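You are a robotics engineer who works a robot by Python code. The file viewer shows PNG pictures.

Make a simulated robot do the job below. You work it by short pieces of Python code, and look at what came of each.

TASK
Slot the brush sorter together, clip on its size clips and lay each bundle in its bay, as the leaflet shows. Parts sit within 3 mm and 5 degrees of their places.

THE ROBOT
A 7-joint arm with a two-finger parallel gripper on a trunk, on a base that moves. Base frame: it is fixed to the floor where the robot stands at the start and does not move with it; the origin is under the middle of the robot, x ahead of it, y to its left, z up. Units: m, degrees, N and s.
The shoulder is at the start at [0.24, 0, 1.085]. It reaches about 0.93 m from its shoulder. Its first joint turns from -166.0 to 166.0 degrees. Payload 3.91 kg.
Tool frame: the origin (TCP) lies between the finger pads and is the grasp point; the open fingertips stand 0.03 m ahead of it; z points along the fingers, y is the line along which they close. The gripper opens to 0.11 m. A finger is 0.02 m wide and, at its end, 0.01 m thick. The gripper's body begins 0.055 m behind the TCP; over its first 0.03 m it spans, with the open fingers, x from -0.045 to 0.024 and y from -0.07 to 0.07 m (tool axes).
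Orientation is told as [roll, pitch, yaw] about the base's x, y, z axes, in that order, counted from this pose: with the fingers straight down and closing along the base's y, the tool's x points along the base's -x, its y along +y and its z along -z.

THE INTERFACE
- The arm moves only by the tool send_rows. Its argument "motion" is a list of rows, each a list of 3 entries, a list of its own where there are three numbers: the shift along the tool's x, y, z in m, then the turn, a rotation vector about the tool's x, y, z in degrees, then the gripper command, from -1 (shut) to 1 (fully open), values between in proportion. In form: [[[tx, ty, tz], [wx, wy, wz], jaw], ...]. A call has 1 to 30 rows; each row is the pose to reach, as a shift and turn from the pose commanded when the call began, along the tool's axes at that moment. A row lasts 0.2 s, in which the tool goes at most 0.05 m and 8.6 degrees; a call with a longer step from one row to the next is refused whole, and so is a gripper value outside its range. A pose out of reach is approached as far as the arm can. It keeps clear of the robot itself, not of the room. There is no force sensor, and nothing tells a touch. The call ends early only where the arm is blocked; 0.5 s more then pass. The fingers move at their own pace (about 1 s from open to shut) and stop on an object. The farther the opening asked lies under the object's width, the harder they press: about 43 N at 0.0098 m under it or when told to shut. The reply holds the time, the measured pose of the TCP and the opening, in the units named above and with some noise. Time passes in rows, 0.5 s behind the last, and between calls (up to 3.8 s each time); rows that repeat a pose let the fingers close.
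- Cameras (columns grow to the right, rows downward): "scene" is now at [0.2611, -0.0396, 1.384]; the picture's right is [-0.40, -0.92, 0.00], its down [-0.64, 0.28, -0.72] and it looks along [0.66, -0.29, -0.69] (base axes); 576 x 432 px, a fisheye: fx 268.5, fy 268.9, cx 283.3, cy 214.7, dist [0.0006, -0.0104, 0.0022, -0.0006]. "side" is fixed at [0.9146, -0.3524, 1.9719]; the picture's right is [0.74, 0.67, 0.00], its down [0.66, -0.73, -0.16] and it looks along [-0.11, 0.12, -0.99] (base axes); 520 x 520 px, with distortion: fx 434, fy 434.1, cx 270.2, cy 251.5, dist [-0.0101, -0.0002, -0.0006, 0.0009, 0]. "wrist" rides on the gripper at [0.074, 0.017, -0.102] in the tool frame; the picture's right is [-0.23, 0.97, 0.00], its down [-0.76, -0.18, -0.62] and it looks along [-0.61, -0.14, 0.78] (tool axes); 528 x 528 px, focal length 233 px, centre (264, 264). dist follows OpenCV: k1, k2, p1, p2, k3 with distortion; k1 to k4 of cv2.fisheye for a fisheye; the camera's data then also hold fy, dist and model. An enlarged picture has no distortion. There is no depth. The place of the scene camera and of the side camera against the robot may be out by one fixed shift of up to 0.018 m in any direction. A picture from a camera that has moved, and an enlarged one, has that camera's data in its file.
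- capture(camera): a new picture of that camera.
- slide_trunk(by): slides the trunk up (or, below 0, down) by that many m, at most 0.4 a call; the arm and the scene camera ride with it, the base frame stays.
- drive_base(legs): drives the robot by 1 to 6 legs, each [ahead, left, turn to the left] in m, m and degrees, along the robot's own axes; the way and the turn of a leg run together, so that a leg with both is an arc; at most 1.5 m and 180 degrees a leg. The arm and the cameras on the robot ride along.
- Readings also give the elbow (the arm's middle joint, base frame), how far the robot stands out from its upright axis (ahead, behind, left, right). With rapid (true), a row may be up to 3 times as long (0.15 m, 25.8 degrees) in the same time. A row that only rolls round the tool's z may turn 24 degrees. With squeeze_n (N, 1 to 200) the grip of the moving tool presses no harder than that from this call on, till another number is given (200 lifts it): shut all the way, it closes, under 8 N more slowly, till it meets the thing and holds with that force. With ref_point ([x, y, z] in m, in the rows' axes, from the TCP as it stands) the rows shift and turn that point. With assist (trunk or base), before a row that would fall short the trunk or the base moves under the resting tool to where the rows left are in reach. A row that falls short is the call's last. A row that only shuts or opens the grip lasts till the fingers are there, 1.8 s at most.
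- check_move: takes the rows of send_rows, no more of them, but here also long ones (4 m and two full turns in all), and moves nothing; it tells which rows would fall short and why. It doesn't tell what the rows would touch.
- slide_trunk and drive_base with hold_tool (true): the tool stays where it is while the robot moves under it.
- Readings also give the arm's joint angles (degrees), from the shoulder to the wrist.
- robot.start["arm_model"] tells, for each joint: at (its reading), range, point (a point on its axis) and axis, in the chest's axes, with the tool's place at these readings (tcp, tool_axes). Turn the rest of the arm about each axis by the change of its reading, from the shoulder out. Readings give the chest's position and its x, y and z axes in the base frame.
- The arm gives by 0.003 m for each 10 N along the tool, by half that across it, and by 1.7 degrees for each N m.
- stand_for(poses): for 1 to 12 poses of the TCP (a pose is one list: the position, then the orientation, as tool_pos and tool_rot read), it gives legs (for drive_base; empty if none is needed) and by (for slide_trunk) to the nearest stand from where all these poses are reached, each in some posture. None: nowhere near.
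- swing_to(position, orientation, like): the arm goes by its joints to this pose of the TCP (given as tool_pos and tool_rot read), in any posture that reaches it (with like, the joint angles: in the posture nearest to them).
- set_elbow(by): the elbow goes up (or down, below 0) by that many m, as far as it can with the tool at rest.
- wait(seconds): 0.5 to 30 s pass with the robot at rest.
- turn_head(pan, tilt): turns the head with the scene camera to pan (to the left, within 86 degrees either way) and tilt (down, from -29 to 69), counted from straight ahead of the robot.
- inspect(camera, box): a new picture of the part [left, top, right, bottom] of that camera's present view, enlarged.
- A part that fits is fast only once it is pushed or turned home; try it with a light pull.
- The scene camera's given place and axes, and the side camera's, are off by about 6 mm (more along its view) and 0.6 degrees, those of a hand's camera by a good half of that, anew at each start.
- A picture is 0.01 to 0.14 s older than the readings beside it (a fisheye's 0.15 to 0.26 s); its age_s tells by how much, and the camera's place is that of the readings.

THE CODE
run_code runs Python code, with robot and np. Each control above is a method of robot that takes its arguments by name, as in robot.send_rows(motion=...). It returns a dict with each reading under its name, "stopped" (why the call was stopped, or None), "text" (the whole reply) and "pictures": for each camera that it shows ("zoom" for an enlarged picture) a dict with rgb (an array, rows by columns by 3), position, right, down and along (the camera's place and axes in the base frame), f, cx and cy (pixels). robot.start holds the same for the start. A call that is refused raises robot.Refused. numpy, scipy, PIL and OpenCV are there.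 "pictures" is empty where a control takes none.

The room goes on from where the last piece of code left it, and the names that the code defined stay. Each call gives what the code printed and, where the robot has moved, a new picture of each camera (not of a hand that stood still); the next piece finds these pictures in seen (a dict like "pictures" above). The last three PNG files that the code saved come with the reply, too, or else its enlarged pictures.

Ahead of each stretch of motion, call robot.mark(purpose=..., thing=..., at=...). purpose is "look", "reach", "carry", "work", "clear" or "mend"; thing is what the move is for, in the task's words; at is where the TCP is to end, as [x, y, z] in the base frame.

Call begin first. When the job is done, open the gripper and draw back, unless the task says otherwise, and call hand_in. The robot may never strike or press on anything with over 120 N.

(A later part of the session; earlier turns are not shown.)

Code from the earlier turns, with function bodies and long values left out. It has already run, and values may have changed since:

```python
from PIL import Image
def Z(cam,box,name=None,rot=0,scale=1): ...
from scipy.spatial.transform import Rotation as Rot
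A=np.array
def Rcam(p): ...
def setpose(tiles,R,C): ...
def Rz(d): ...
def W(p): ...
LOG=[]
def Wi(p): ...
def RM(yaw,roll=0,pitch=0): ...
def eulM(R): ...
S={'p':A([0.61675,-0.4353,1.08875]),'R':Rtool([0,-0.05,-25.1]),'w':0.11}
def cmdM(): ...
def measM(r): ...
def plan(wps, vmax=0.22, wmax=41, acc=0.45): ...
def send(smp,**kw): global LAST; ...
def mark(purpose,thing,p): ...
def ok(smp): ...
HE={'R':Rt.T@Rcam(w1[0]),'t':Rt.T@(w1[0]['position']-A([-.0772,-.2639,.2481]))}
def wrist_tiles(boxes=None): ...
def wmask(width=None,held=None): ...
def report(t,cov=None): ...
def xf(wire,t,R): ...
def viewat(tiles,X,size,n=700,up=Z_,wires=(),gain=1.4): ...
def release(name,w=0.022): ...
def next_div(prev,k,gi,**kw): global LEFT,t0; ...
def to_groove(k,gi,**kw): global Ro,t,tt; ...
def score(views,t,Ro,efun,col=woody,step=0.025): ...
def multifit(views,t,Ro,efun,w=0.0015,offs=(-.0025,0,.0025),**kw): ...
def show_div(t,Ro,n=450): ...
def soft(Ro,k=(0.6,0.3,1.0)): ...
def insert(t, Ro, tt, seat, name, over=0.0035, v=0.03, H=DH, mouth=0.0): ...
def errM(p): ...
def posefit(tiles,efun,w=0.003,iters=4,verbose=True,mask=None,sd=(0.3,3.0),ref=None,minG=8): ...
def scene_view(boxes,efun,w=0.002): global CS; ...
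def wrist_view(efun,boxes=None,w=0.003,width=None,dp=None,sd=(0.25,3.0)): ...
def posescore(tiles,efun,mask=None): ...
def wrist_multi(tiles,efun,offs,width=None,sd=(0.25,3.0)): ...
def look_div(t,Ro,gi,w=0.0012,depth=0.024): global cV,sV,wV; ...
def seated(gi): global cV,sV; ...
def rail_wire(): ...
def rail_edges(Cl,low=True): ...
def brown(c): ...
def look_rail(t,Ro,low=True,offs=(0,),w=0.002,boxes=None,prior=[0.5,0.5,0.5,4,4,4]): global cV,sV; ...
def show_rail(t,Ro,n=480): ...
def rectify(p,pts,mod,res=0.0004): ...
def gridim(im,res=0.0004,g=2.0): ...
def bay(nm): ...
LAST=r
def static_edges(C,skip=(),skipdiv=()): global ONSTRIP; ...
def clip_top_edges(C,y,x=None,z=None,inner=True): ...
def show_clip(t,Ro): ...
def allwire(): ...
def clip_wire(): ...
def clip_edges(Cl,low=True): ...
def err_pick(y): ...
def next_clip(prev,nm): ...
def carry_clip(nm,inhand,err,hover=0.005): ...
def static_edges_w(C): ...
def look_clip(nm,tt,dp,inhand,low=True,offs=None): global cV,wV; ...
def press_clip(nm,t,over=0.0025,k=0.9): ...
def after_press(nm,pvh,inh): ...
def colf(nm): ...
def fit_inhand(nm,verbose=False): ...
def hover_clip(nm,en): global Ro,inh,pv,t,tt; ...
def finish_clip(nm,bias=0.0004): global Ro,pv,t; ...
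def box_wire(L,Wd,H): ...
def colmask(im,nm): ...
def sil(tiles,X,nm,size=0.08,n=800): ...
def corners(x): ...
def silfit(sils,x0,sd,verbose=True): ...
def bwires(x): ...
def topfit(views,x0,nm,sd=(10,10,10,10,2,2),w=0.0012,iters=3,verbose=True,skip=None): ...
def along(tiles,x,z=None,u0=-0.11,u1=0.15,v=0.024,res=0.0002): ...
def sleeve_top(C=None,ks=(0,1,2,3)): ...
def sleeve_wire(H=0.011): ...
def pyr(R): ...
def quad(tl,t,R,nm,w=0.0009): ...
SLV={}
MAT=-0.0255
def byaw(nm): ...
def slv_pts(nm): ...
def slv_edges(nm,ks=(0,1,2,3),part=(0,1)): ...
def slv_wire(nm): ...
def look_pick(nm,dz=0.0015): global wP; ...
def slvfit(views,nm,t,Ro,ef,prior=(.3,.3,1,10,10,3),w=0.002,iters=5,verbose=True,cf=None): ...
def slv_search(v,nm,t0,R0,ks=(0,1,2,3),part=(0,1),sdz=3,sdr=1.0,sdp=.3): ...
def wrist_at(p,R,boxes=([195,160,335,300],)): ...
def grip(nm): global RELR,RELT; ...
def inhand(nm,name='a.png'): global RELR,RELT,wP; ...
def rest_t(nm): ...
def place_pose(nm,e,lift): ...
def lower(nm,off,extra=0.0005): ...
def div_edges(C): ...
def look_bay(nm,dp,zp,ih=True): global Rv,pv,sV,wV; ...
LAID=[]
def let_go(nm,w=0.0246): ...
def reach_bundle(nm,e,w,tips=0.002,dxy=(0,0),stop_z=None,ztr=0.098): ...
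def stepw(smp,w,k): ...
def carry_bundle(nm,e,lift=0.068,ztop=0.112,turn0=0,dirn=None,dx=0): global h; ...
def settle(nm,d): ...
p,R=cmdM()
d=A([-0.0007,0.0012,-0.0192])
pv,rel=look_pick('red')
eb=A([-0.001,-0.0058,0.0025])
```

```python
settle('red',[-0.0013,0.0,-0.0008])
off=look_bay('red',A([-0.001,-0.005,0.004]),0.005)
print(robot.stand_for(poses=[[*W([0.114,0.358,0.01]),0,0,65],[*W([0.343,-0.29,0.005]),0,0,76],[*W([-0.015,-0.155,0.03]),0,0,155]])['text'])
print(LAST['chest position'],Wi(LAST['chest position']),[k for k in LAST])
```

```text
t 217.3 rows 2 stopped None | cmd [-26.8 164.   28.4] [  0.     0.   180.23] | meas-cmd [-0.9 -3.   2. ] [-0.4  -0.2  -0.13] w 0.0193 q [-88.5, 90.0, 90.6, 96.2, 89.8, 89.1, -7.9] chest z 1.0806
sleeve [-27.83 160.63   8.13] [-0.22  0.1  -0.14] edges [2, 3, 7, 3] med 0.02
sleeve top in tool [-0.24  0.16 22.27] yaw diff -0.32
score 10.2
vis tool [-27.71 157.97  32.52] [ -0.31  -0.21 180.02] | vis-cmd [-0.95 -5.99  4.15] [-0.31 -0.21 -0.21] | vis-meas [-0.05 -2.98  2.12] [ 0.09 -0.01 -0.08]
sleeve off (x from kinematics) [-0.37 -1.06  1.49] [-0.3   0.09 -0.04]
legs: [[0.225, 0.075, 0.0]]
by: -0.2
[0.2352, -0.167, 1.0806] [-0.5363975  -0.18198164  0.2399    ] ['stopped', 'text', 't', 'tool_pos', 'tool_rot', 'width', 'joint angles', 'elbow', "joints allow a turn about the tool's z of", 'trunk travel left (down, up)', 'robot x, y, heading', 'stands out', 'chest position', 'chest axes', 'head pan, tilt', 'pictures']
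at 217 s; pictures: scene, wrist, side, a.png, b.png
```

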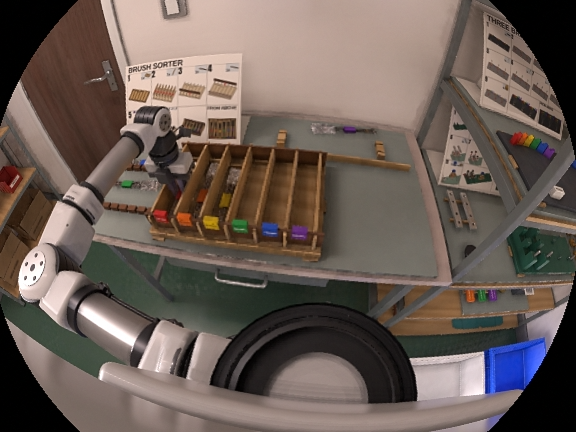

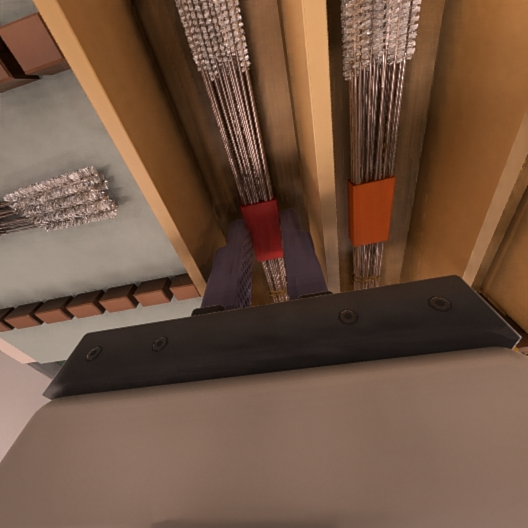

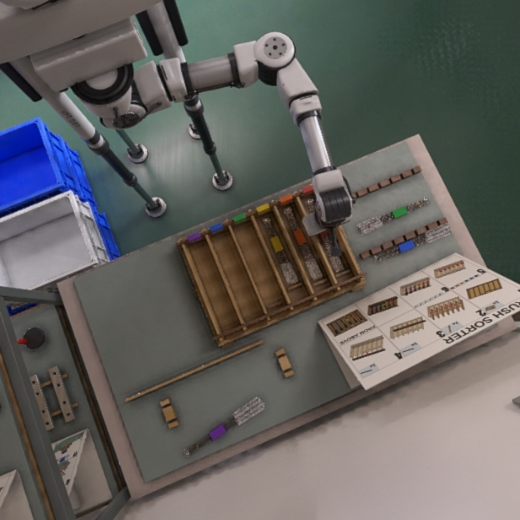

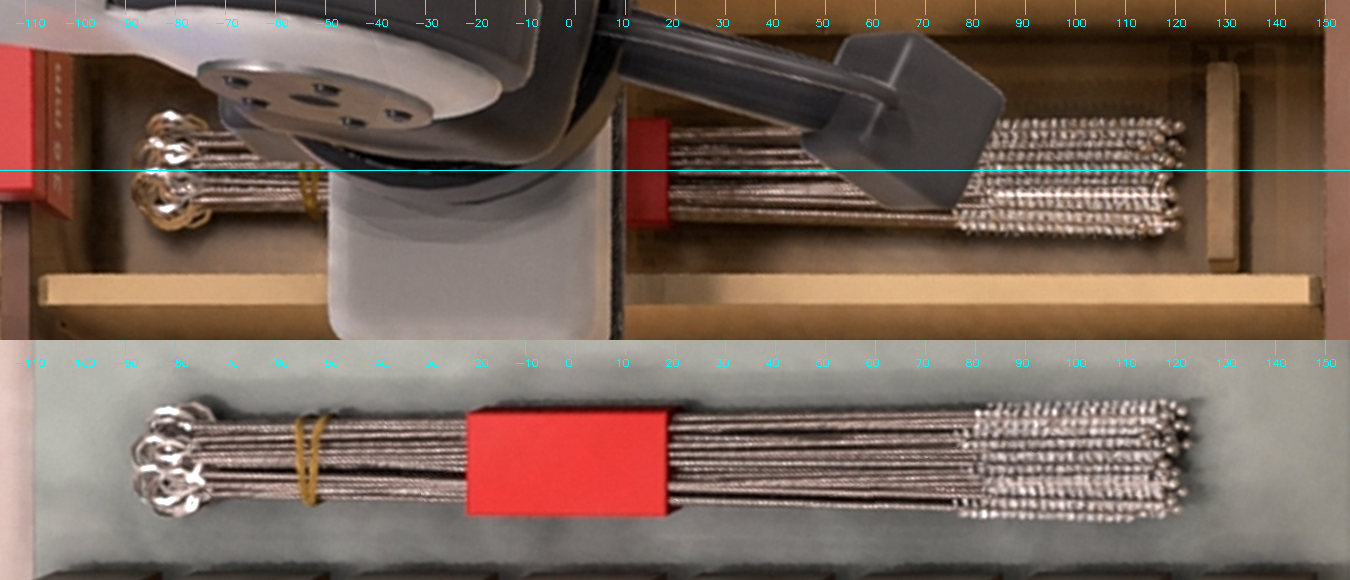

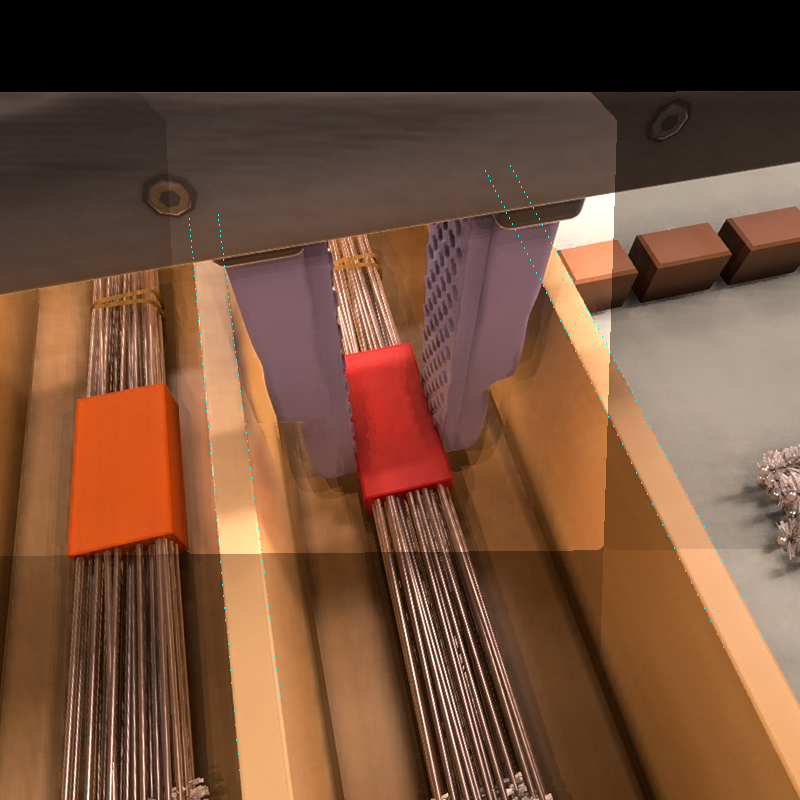

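```python
print(LAST['robot x, y, heading'],LAST['stands out'])
p,R=cmdM();mark('clear','red bundle',[p[0],p[1],0.108]);send([(p,R,0.0238)]);LAID.append('red')
send(plan([dict(p=[p[0],p[1],0.05],v=0.07),dict(p=[p[0],p[1],0.108],v=0.16)]))
r0=LAST;p,R=cmdM()
mark('reach','green bundle',p+[0.10,0.045,0])
r=robot.drive_base(legs=[[0.10,0.045,0.0]]);print(r['text'])
def after_drive(r0,r):
    global LAST
    x0,y0,h0=r0['robot x, y, heading'];x1,y1,h1=r['robot x, y, heading'];Rd=Rz(h1-h0)
    S['p']=Rd@(S['p']-A([x0,y0,0]))+A([x1,y1,0]);S['R']=Rd@S['R'];LAST=r
    pm,Rm_=measM(r);p,R=cmdM();print('cmd',(p*1e3).round(1),eulM(R).round(2),'meas-cmd',((pm-p)*1e3).round(1),np.degrees(Rot.from_matrix(Rm_@R.T).as_rotvec()).round(2))
after_drive(r0,r)
```

```text
[0.1089, -0.1092, -25.1] [0.747, 0.34, 0.423, 0.34]
t 218.1 rows 1 stopped None | cmd [-26.8 164.   28.4] [  0.     0.   180.23] | meas-cmd [-0.6 -2.9  1.8] [-0.4   0.2  -0.23] w 0.0234 q [-88.2, 90.0, 90.7, 95.9, 89.6, 89.4, -7.9] chest z 1.0805
t 219.7 rows 5 stopped None | cmd [-26.8 164.  108. ] [  0.     0.   180.23] | meas-cmd [ 0.1 -1.7  1.5] [-0.4   0.3  -0.23] w 0.0234 q [-87.9, 95.0, 84.2, 94.5, 84.1, 95.6, -7.4] chest z 1.0818
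t: 221.2
tool_pos: [0.9547, -0.0726, 0.9486]
tool_rot: [0.4, -0.3, 155.0]
width: 0.0234
joint angles: [-87.9, 95.0, 84.2, 94.5, 84.1, 95.6, -7.4]
elbow: [0.6338, 0.0902, 1.1164]
trunk travel left (down, up): [-0.597, 0.085]
robot x, y, heading: [0.2222, -0.113, -25.0]
stands out: [0.749, 0.34, 0.426, 0.34]
chest position: [0.3484, -0.1704, 1.0813]
chest axes: [[0.9054, -0.4245, -0.0004], [0.4245, 0.9054, -0.0002], [0.0005, 0.0, 1.0]]
head pan, tilt: [8.0, 54.0]
cmd [ 76.9 209.5 108. ] [  0.     0.   180.33] meas-cmd [-1.1 -1.9 -0.1] [-0.4   0.3  -0.33]
at 221 s; pictures: scene, wrist, side
```

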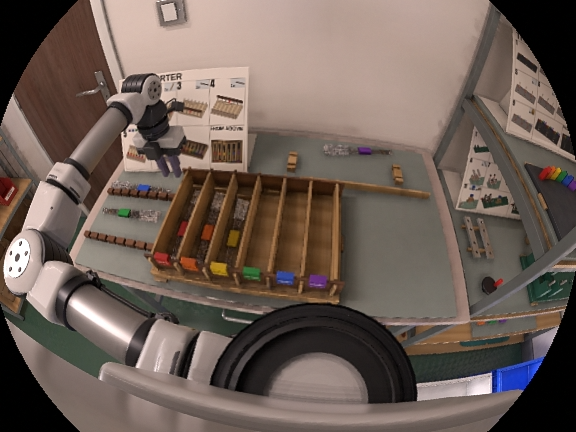

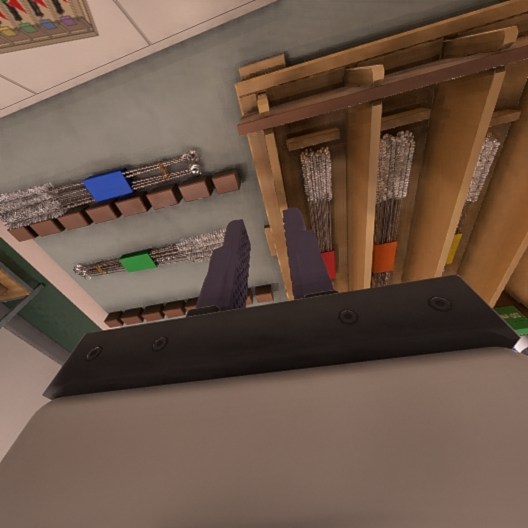

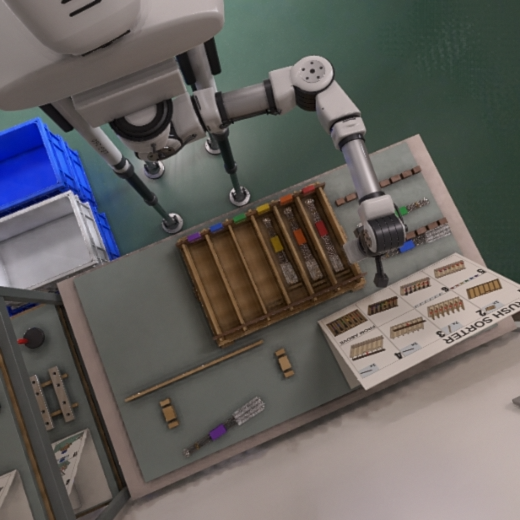

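```python
pm,Rm_=measM(LAST);p,R=cmdM();WT=wrist_tiles();res=[]
for dx in(-.006,-.003,0,.003,.006):
  for dy in(-.012,-.009,-.006,-.003,0):
    try: t_=posefit(setpose(WT,Rm_@HE['R'],p+A([dx,dy,0.002])+Rm_@HE['t']),static_edges,w=0.002,iters=3,mask=wmask(0.0234),sd=(0.25,3),verbose=False);res.append((posescore(t_,static_edges,wmask(0.0234)),t_))
    except Exception: pass
res.sort(key=lambda x:-x[0])
for s_,t_ in res[:3]: print(round(s_,1));pv,Rv=report(t_)
wV=res[0][1];pv,Rv=report(wV)
wb=setpose([Z('wrist',[60,140,160,240])],Rcam(wV[0]),wV[0]['position']);wg=setpose([Z('wrist',[95,215,185,305])],Rcam(wV[0]),wV[0]['position'])
Image.fromarray(np.hstack([viewat(wb,SLV['blue']['t'],.08,600,wires=xf(slv_wire('blue'),SLV['blue']['t'],SLV['blue']['R'])),viewat(wg,SLV['green']['t'],.08,600,wires=xf(slv_wire('green'),SLV['green']['t'],SLV['green']['R']))])).save('a.png')
```

```text
23.6
vis tool [ 74.88 203.65 110.56] [-7.0000e-02  3.7000e-01  1.8012e+02] | vis-cmd [-2.04 -5.89  2.56] [-0.07  0.37 -0.21] | vis-meas [-0.91 -4.    2.66] [0.33 0.07 0.12]
23.6
vis tool [ 74.84 203.65 110.54] [-8.0000e-02  3.4000e-01  1.8013e+02] | vis-cmd [-2.08 -5.88  2.54] [-0.08  0.34 -0.2 ] | vis-meas [-0.95 -3.99  2.64] [0.32 0.04 0.13]
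23.5
vis tool [ 74.82 203.67 110.49] [-1.0000e-01  3.3000e-01  1.8014e+02] | vis-cmd [-2.1  -5.86  2.49] [-0.1   0.33 -0.19] | vis-meas [-0.97 -3.98  2.59] [0.3  0.03 0.14]
vis tool [ 74.88 203.65 110.56] [-7.0000e-02  3.7000e-01  1.8012e+02] | vis-cmd [-2.04 -5.89  2.56] [-0.07  0.37 -0.21] | vis-meas [-0.91 -4.    2.66] [0.33 0.07 0.12]
at 221 s; pictures: a.png
```

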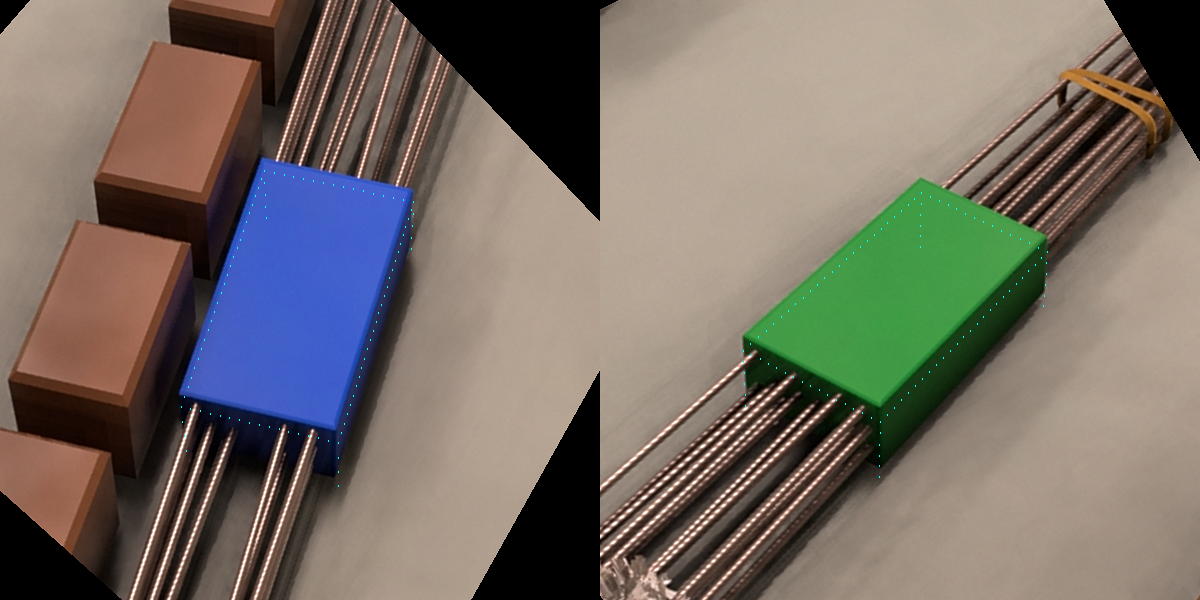

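```python
p,R=cmdM();e=A([-0.0015,-0.0065,0.0013]);g=A([*SLV['green']['t'][:2],MAT+0.0015+0.03])-e;Rg=RM(byaw('green')+180+0.45)
smp=plan([dict(p=[g[0],g[1],0.075],R=Rg,blend=0.03),dict(p=g,v=0.11)]);smp=stepw(smp,0.032,1)
for s_ in smp[:8]: print((s_[0]*1e3).round(1),round(eulM(s_[1])[2],1))
assert ok(smp)
mark('reach','green bundle',g);r=send(smp)
pv,rel=look_pick('green')
```

```text
[ 75.8 212.5 107.4] 178.8
[ 72.5 221.4 105.8] 174.2
[ 67.2 235.7 103.1] 166.9
[ 61.5 250.9 100.2] 159.1
[ 55.8 266.1  97.3] 151.3
[ 50.1 281.4  94.4] 143.5
[ 44.4 296.6  91.5] 135.7
[ 38.7 311.8  88.7] 127.9
t 225.5 rows 16 stopped None | cmd [ 11.7 384.    4.7] [ 0.    0.   90.87] | meas-cmd [-2.7 -1.9 -1.2] [-0.31  0.5  -0.47] w 0.0323 q [-92.9, 86.8, 90.7, 72.4, 92.8, 88.9, 109.9] chest z 1.0814
sleeve [  9.39 382.37 -13.79] [-8.983e+01 -2.960e+00  5.000e-02] edges [7, 3, 7, 3] med 0.02
true tool [  9.76 377.34   3.45] true-cmd [-1.91 -6.71 -1.25] | sleeve top in tool [-0.3  -0.57 18.79] yaw diff -0.23 | tips over mat -1.05
at 226 s; pictures: scene, wrist, side, a.png
```

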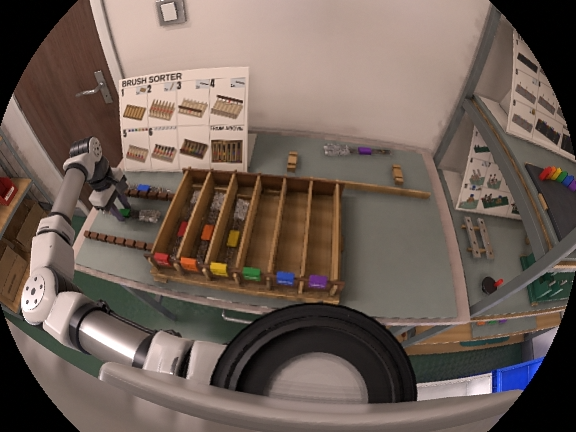

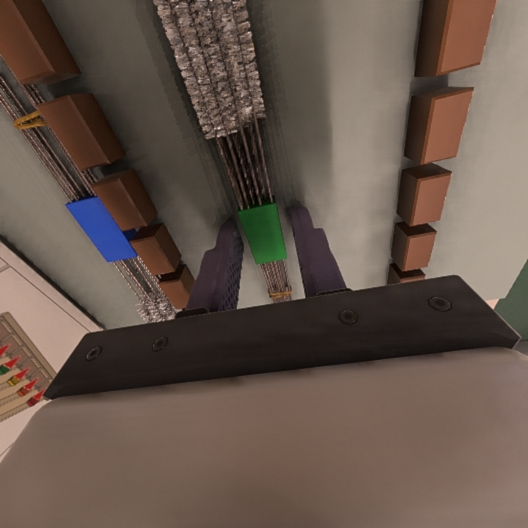

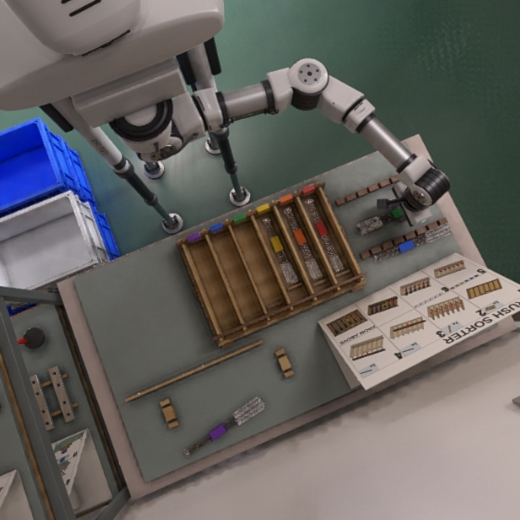

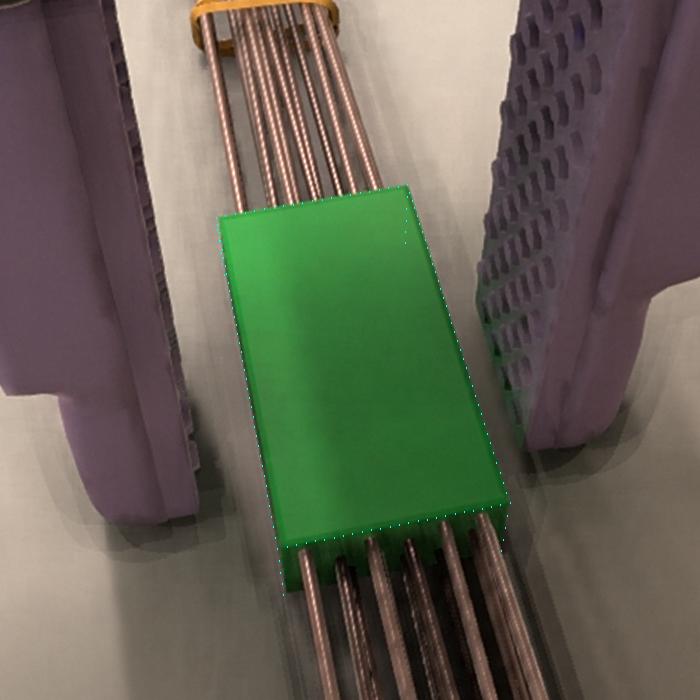

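```python
RELT=A([rel[0],0,rel[2]]);RELR=measM(LAST)[1].T@SLV['green']['R']
grip('green')
assert 0.0185<LAST['width']<0.0225
eb=A([-0.001,-0.005,0.003])
carry_bundle('green',eb,turn0=14,ztop=0.104,lift=0.069)
off=look_bay('green',eb,0.075)
```

```text
t 226.3 rows 1 stopped None | cmd [ 11.7 384.    4.7] [ 0.    0.   90.87] | meas-cmd [-2.7 -1.9 -1.2] [-0.31  0.5  -0.47] w 0.0203 q [-92.9, 86.7, 90.7, 72.4, 92.8, 88.9, 109.9] chest z 1.0814
sleeve [  8.47 382.67 -15.99] [-89.3   -2.47  -0.1 ] edges [3, 3, 7, 3] med 0.02
sleeve top in tool [-0.61  0.34 19.49] yaw diff 0.3
t 229.8 rows 15 stopped None | cmd [-23.7 -26.4  95.6] [  0.     0.   179.72] | meas-cmd [-5.3 -2.4  4. ] [-0.6   0.2  -0.32] w 0.0203 q [-89.6, 97.9, 82.4, 137.3, 78.6, 89.0, -47.7] chest z 1.0883
sleeve [-32.85 -27.94  74.48] [-1.03  1.87 -0.36] edges [7, 3, 7, 3] med 0.12
sleeve top in tool [-3.77 -1.08 25.13] yaw diff -0.43
score 17.6
vis tool [-24.64 -30.2  101.55] [ -0.53   0.18 179.4 ] | vis-cmd [-0.96 -3.78  5.9 ] [-0.53  0.18 -0.32] | vis-meas [ 4.35 -1.41  1.95] [ 0.07 -0.02  0.  ]
sleeve off (x from kinematics) [-3.18  2.43 66.27] [-1.03  1.84 -0.29]
at 230 s; pictures: scene, wrist, side, a.png, b.png
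```

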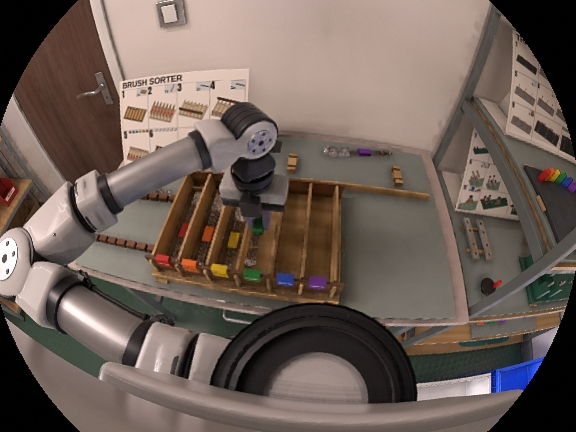

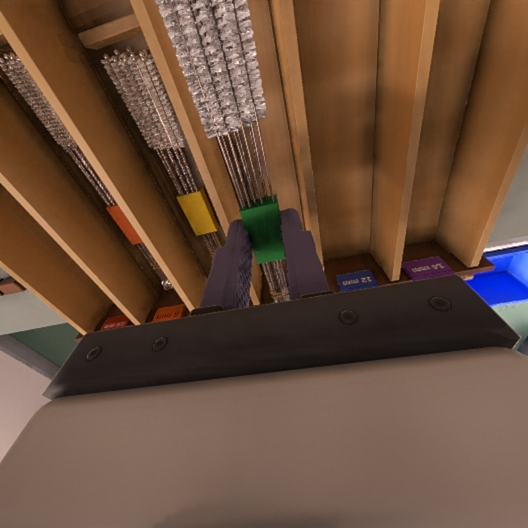

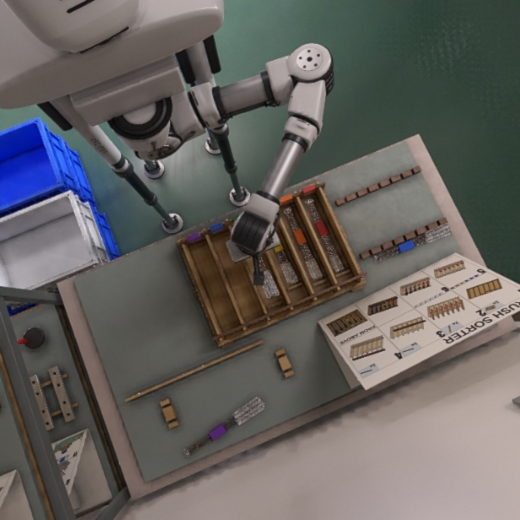

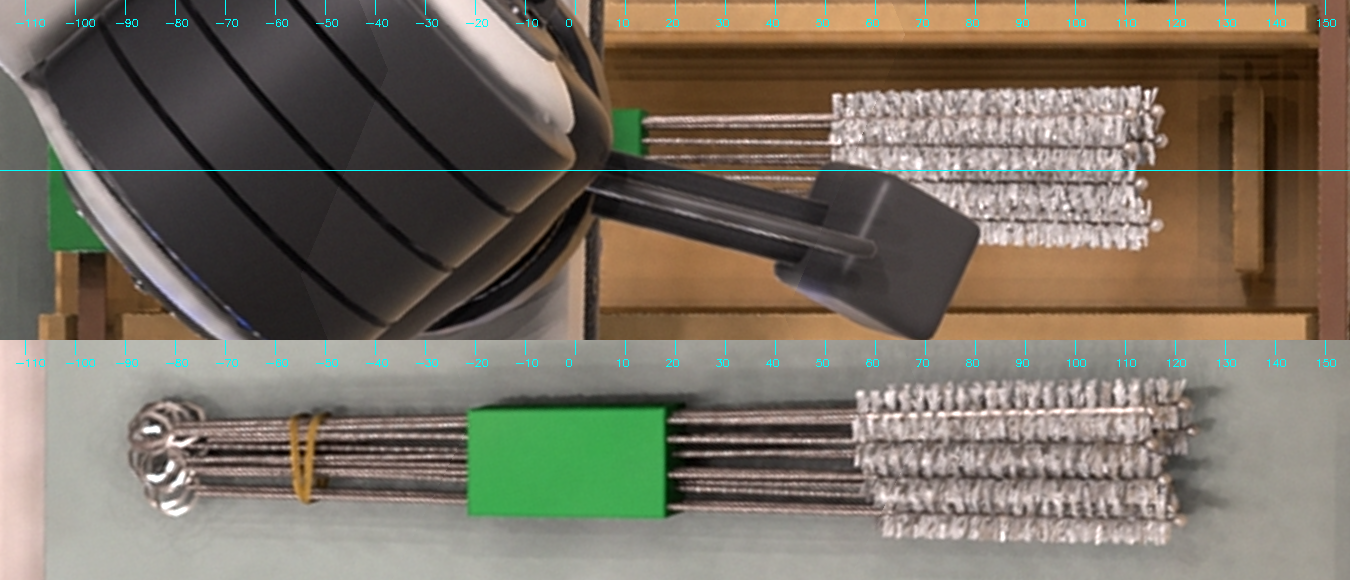

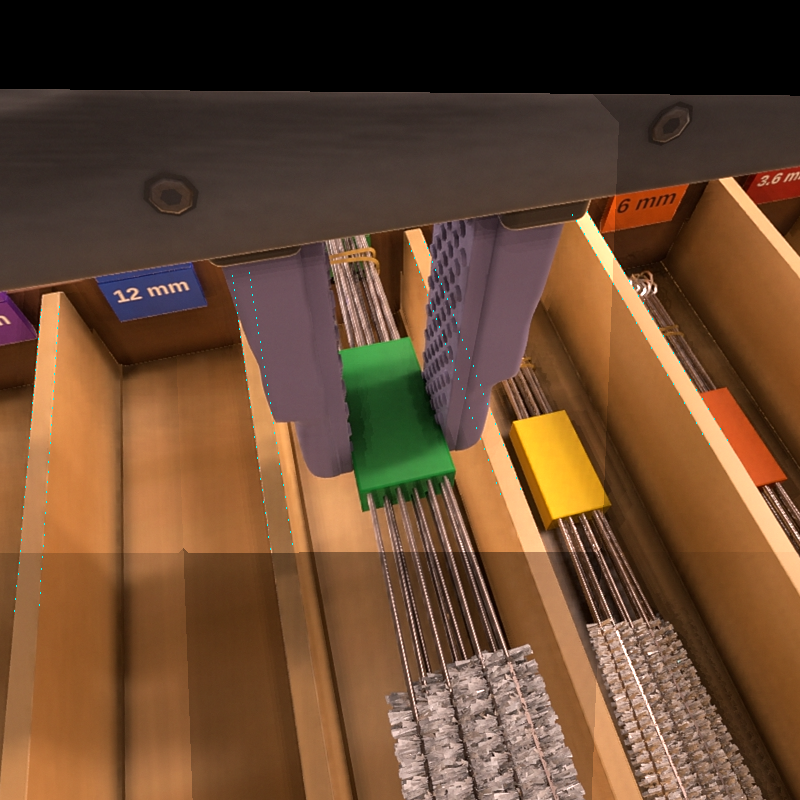

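```python
for L_ in LOG[-5:]: print({k:L_[k] for k in('t','robot x, y, heading','chest position','tool_pos') if k in L_})
print(LAST['text'])
RELT=A([-0.0005,0.0002,0.0192]);RELR=RM(180).T@Rot.from_euler('y',-2.3,degrees=True).as_matrix()
pm,Rm_=measM(LAST);wP=wrist_at(pm,Rm_)
t_,R_=slvfit([wP],'green',pm+Rm_@RELT,Rm_@RELR,slv_edges('green'),prior=[.6,.6,1,3,2,0.5],w=0.001)
print((Rm_.T@(t_-pm)*1e3).round(2))
Image.fromarray(viewat(wP,t_,.07,700,wires=xf(slv_wire('green'),t_,R_))).save('a.png')
r=robot.capture(camera='wrist');print(r['tool_pos'],r['joint angles'],(measM(r)[0]-cmdM()[0])*1e3)
```

```text
{'t': 218.1, 'robot x, y, heading': [0.1089, -0.1092, -25.1], 'chest position': [0.2353, -0.167, 1.0805], 'tool_pos': [0.8415, -0.0712, 0.8709]}
{'t': 219.7, 'robot x, y, heading': [0.1089, -0.1092, -25.1], 'chest position': [0.2369, -0.1677, 1.0818], 'tool_pos': [0.8427, -0.0704, 0.9502]}
{'t': 225.5, 'robot x, y, heading': [0.2227, -0.113, -25.0], 'chest position': [0.3486, -0.1703, 1.0814], 'tool_pos': [0.9679, 0.1138, 0.8442]}
{'t': 226.3, 'robot x, y, heading': [0.2227, -0.113, -25.0], 'chest position': [0.3486, -0.1703, 1.0814], 'tool_pos': [0.9679, 0.1138, 0.8442]}
{'t': 229.8, 'robot x, y, heading': [0.2227, -0.113, -25.0], 'chest position': [0.3498, -0.1706, 1.0883], 'tool_pos': [0.7598, -0.2426, 0.9403]}
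t: 229.8
tool_pos: [0.7598, -0.2426, 0.9403]
tool_rot: [0.6, -0.2, 154.4]
width: 0.0203
joint angles: [-89.6, 97.9, 82.4, 137.3, 78.6, 89.0, -47.7]
elbow: [0.6253, 0.0943, 1.142]
joints allow a turn about the tool's z of: [220.0, -120.0]
trunk travel left (down, up): [-0.597, 0.085]
robot x, y, heading: [0.2227, -0.113, -25.0]
stands out: [0.644, 0.34, 0.427, 0.34]
chest position: [0.3498, -0.1706, 1.0883]
chest axes: [[0.9054, -0.4245, 0.0], [0.4245, 0.9054, 0.0], [0.0, 0.0, 1.0]]
head pan, tilt: [8.0, 54.0]
sleeve [-29.98 -29.24  79.87] [-0.65 -2.6  -0.73] edges [3, 3, 7, 3] med 0.07
[-0.91  0.25 19.73]
Traceback (most recent call last):
  File "code137", line 8, in <module>
    r=robot.capture(camera='wrist');print(r['tool_pos'],r['joint angles'],(measM(r)[0]-cmdM()[0])*1e3)
                                          ~^^^^^^^^^^^^
KeyError: 'tool_pos'
at 230 s; pictures: a.png
```

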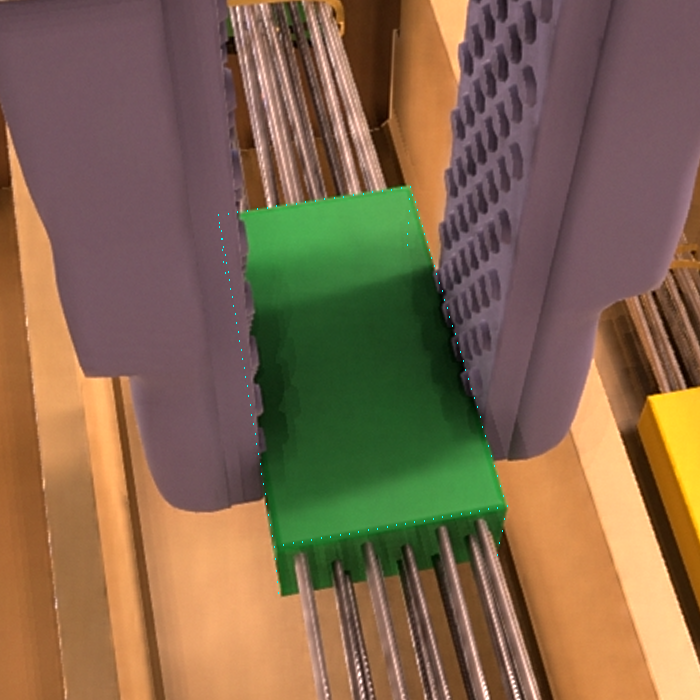

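```python
RELT=Rm_.T@(t_-pm);RELR=Rm_.T@R_
def inhand(nm,name='a.png'):
    global RELT,RELR,wP
    pm,Rm_=measM(LAST);wP=wrist_at(pm,Rm_)
    t_,R_=slvfit([wP],nm,pm+Rm_@RELT,Rm_@RELR,slv_edges(nm),prior=[.6,.6,1,3,2,0.3],w=0.0011)
    T_=Rm_.T@(t_-pm)
    print('sleeve top in tool',(T_*1e3).round(2),'yaw diff',round((pyr(R_)[0]-eulM(Rm_)[2]+90)%180-90,2))
    if np.linalg.norm(T_-RELT)<0.002: RELT=T_;RELR=Rm_.T@R_
    else: print('!! in-hand fit jumped; kept the old one')
    if name: Image.fromarray(viewat(wP,t_,.07,700,wires=xf(slv_wire(nm),t_,R_))).save(name)
p,R=cmdM();p1=p+[0.004,-0.001,-0.007];p2=p+[0.004,-0.001,-0.053];R2=Rz(0.6)@R
mark('carry','green bundle',p2);r=send(plan([dict(p=p1,R=R2,v=0.04,blend=0.002),dict(p=p2,v=0.08)]))
off=look_bay('green',A([-0.003,-0.0045,0.005]),0.024)
```

```text
t 231.2 rows 5 stopped None | cmd [-19.7 -27.4  42.6] [  0.     0.   180.32] | meas-cmd [-2.5 -2.2  3.9] [-0.6   0.3  -0.42] w 0.0203 q [-88.1, 94.9, 91.4, 137.2, 87.1, 85.1, -48.9] chest z 1.0883
sleeve [-23.07 -30.02  26.75] [ 0.03 -1.89 -0.64] edges [3, 3, 7, 3] med 0.03
sleeve top in tool [-0.75  0.21 19.76] yaw diff 0.13
score 16.9
vis tool [-22.56 -31.38  48.45] [ -0.53   0.24 179.85] | vis-cmd [-2.88 -3.96  5.8 ] [-0.53  0.24 -0.47] | vis-meas [-0.34 -1.77  1.95] [ 0.07 -0.06 -0.05]
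sleeve off (x from kinematics) [ 1.910e+00 -1.000e-02  1.854e+01] [-0.03 -1.95 -0.57]
at 231 s; pictures: scene, wrist, side, a.png, b.png
```

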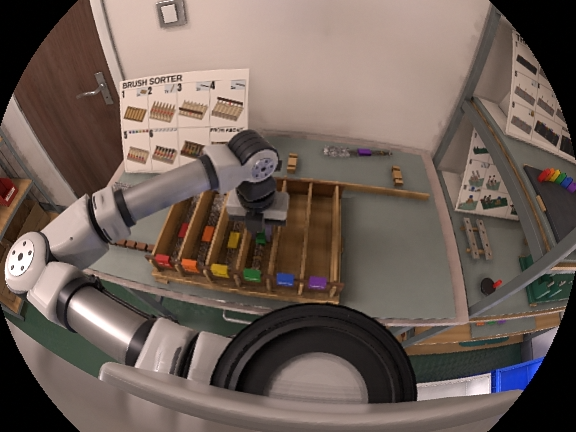

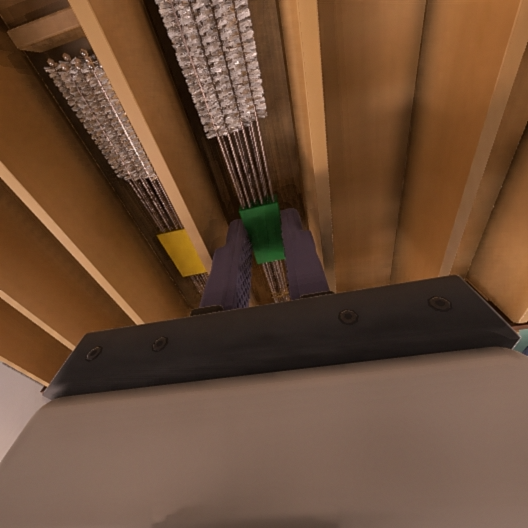

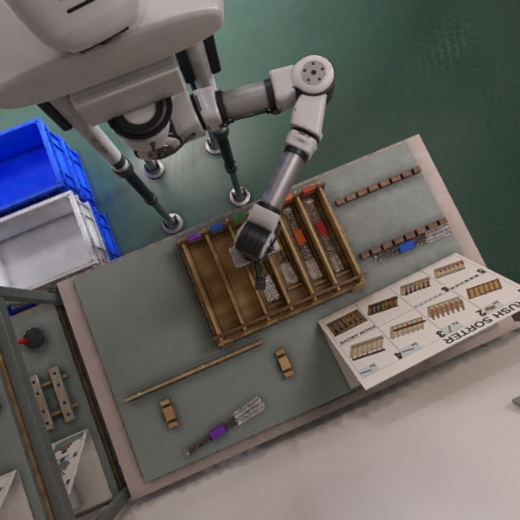

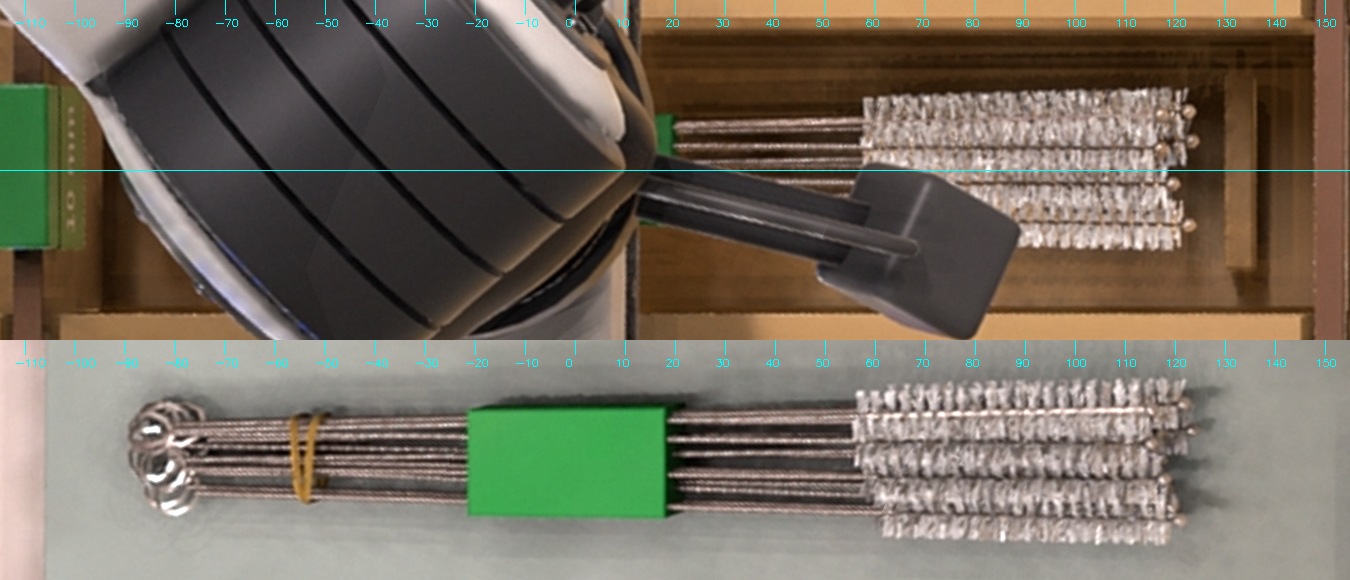

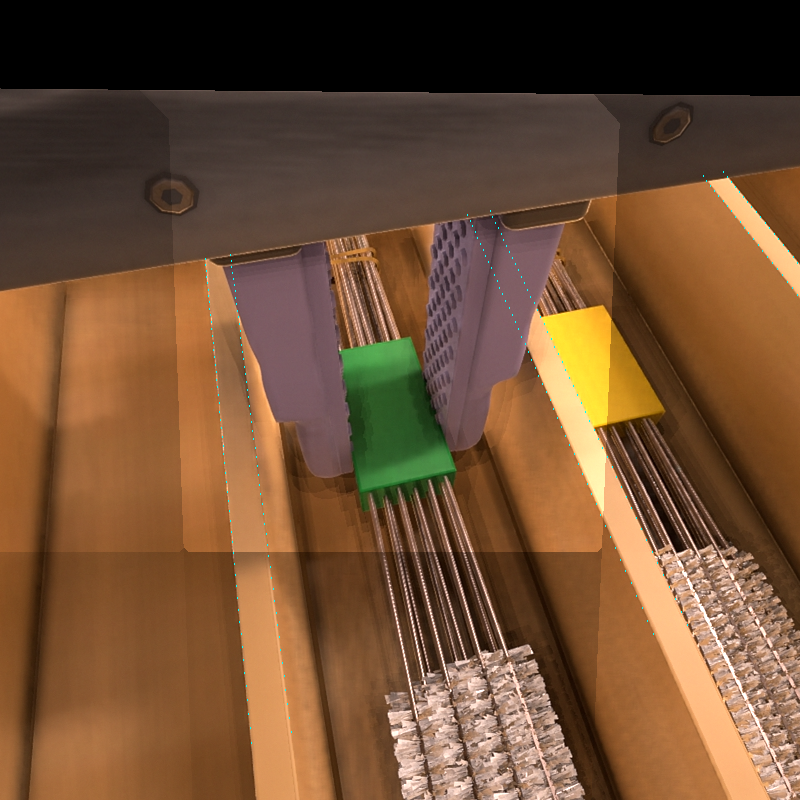

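```python
p,R=cmdM();p2=p+[-0.0003,0,-0.0172]
mark('carry','green bundle',p2);r=send(plan([dict(p=p2,v=0.035)]))
off=look_bay('green',A([-0.004,-0.004,0.0055]),0.006)
```

```text
t 232.2 rows 3 stopped None | cmd [-20.  -27.4  25.4] [  0.     0.   180.32] | meas-cmd [-3.2 -3.1  3.5] [-0.5  -0.4  -0.42] w 0.0203 q [-87.9, 93.9, 94.1, 137.5, 90.2, 83.7, -49.5] chest z 1.0884
sleeve [-24.23 -30.8    8.72] [-0.08 -3.19 -0.6 ] edges [3, 3, 6, 3] med 0.03
sleeve top in tool [-1.23  0.15 20.17] yaw diff 0.02
score 9.6
vis tool [-24.24 -32.31  31.97] [ -0.47  -0.25 179.88] | vis-cmd [-4.26 -4.9   6.52] [-0.47 -0.25 -0.44] | vis-meas [-1.11 -1.84  3.07] [ 0.03  0.15 -0.02]
sleeve off (x from kinematics) [-0.08 -0.88  1.64] [-0.11 -3.04 -0.57]
at 232 s; pictures: scene, wrist, side, a.png, b.png
```

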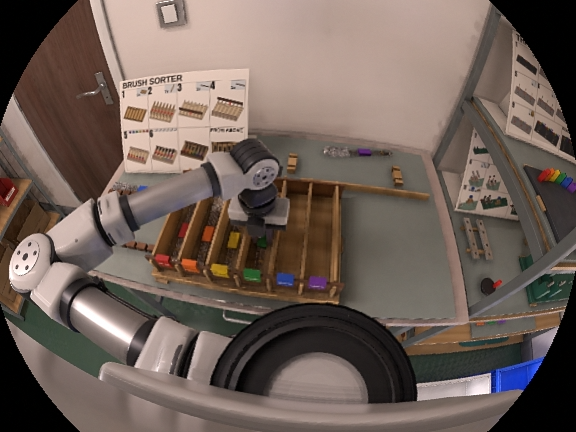

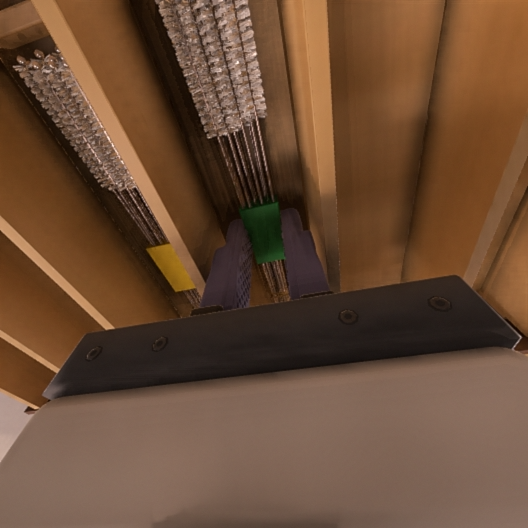

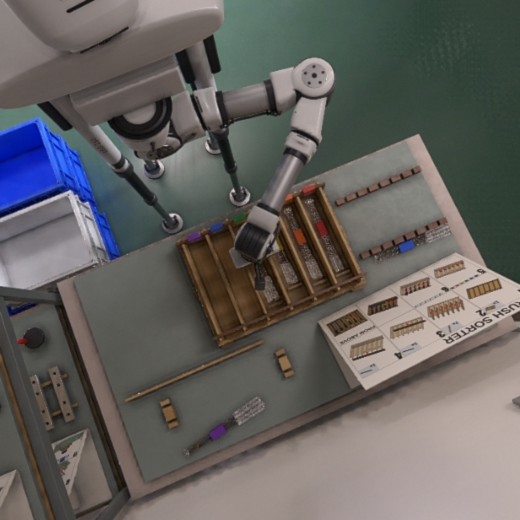

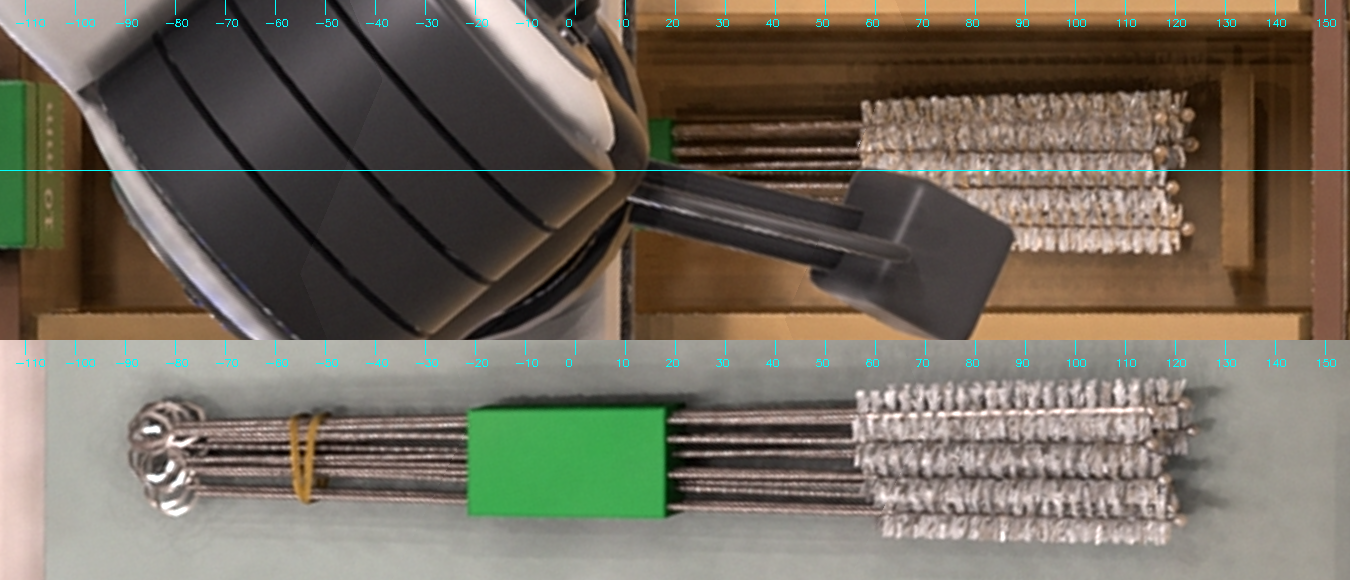

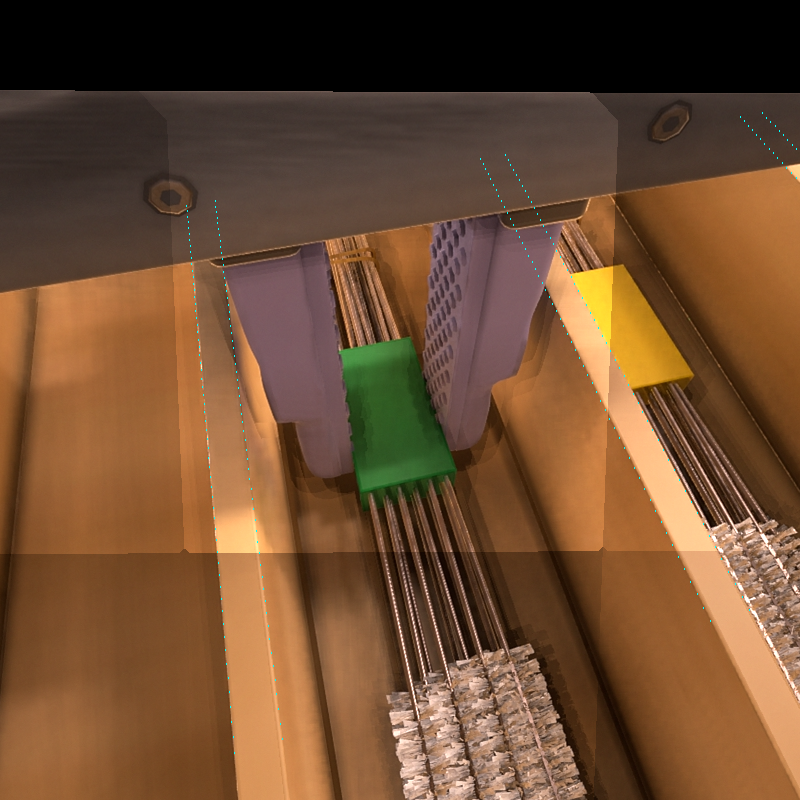

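```python
let_go('green',0.025)
smp,g=reach_bundle('blue',A([-0.002,-0.007,0.0005]),0.025,dxy=(0.0118,0),stop_z=0.0195)
for s_ in smp: print((s_[0]*1e3).round(1),round(eulM(s_[1])[2],1),round(s_[2]*1e3,1))
assert ok(smp)
mark('reach','blue bundle',g);r=send(smp)
wH=wrist_at(measM(LAST)[0]+[0,-0.0045,0.0015],measM(LAST)[1],boxes=([175,150,335,310],))
Image.fromarray(viewat(wH,SLV['blue']['t'],.08,800,wires=xf(slv_wire('blue'),SLV['blue']['t'],SLV['blue']['R']))).save('a.png')
```

```text
t 233.0 rows 1 stopped None | cmd [-20.  -27.4  25.4] [  0.     0.   180.32] | meas-cmd [-1.8 -2.8  3.1] [-0.6   0.1  -0.42] w 0.0245 q [-87.8, 93.9, 94.4, 137.2, 90.0, 83.8, -49.3] chest z 1.0882
[-20.  -27.4  33.4] 180.3 25.0
[-20.  -27.4  46.8] 180.3 25.0
[-20.  -27.4  65.3] 180.3 25.0
[-20.  -27.4  95.4] 180.3 25.0
[-11.2  -2.3 108.7] 186.2 25.0
[  0.7  31.5 107. ] 194.0 25.0
[ 12.5  65.2 105.2] 201.8 25.0
[ 24.4  98.9 103.5] 209.7 25.0
[ 36.2 132.7 101.7] 217.5 25.0
[ 48.1 166.4 100. ] 225.4 25.0
[ 59.9 200.2  98.2] 233.2 25.0
[ 71.7 233.9  96.5] 241.0 25.0
[ 83.6 267.6  94.7] 248.9 25.0
[ 95.4 301.4  93. ] 256.7 25.0
[107.3 335.1  91.2] 264.6 25.0
[115.2 357.8  74.1] 269.8 25.0
[115.8 359.4  52.1] -89.8 25.0
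[115.8 359.4  31.7] -89.8 25.0
[115.8 359.4  23.5] -89.8 25.0
t 237.3 rows 19 stopped None | cmd [115.8 359.4  23.5] [  0.     0.   -89.79] | meas-cmd [-0.6 -2.4 -0.2] [-0.6   0.3  -0.31] w 0.0245 q [-76.1, 92.0, 96.7, 56.6, 84.3, 85.9, -70.2] chest z 1.0866
at 237 s; pictures: scene, wrist, side, a.png
```

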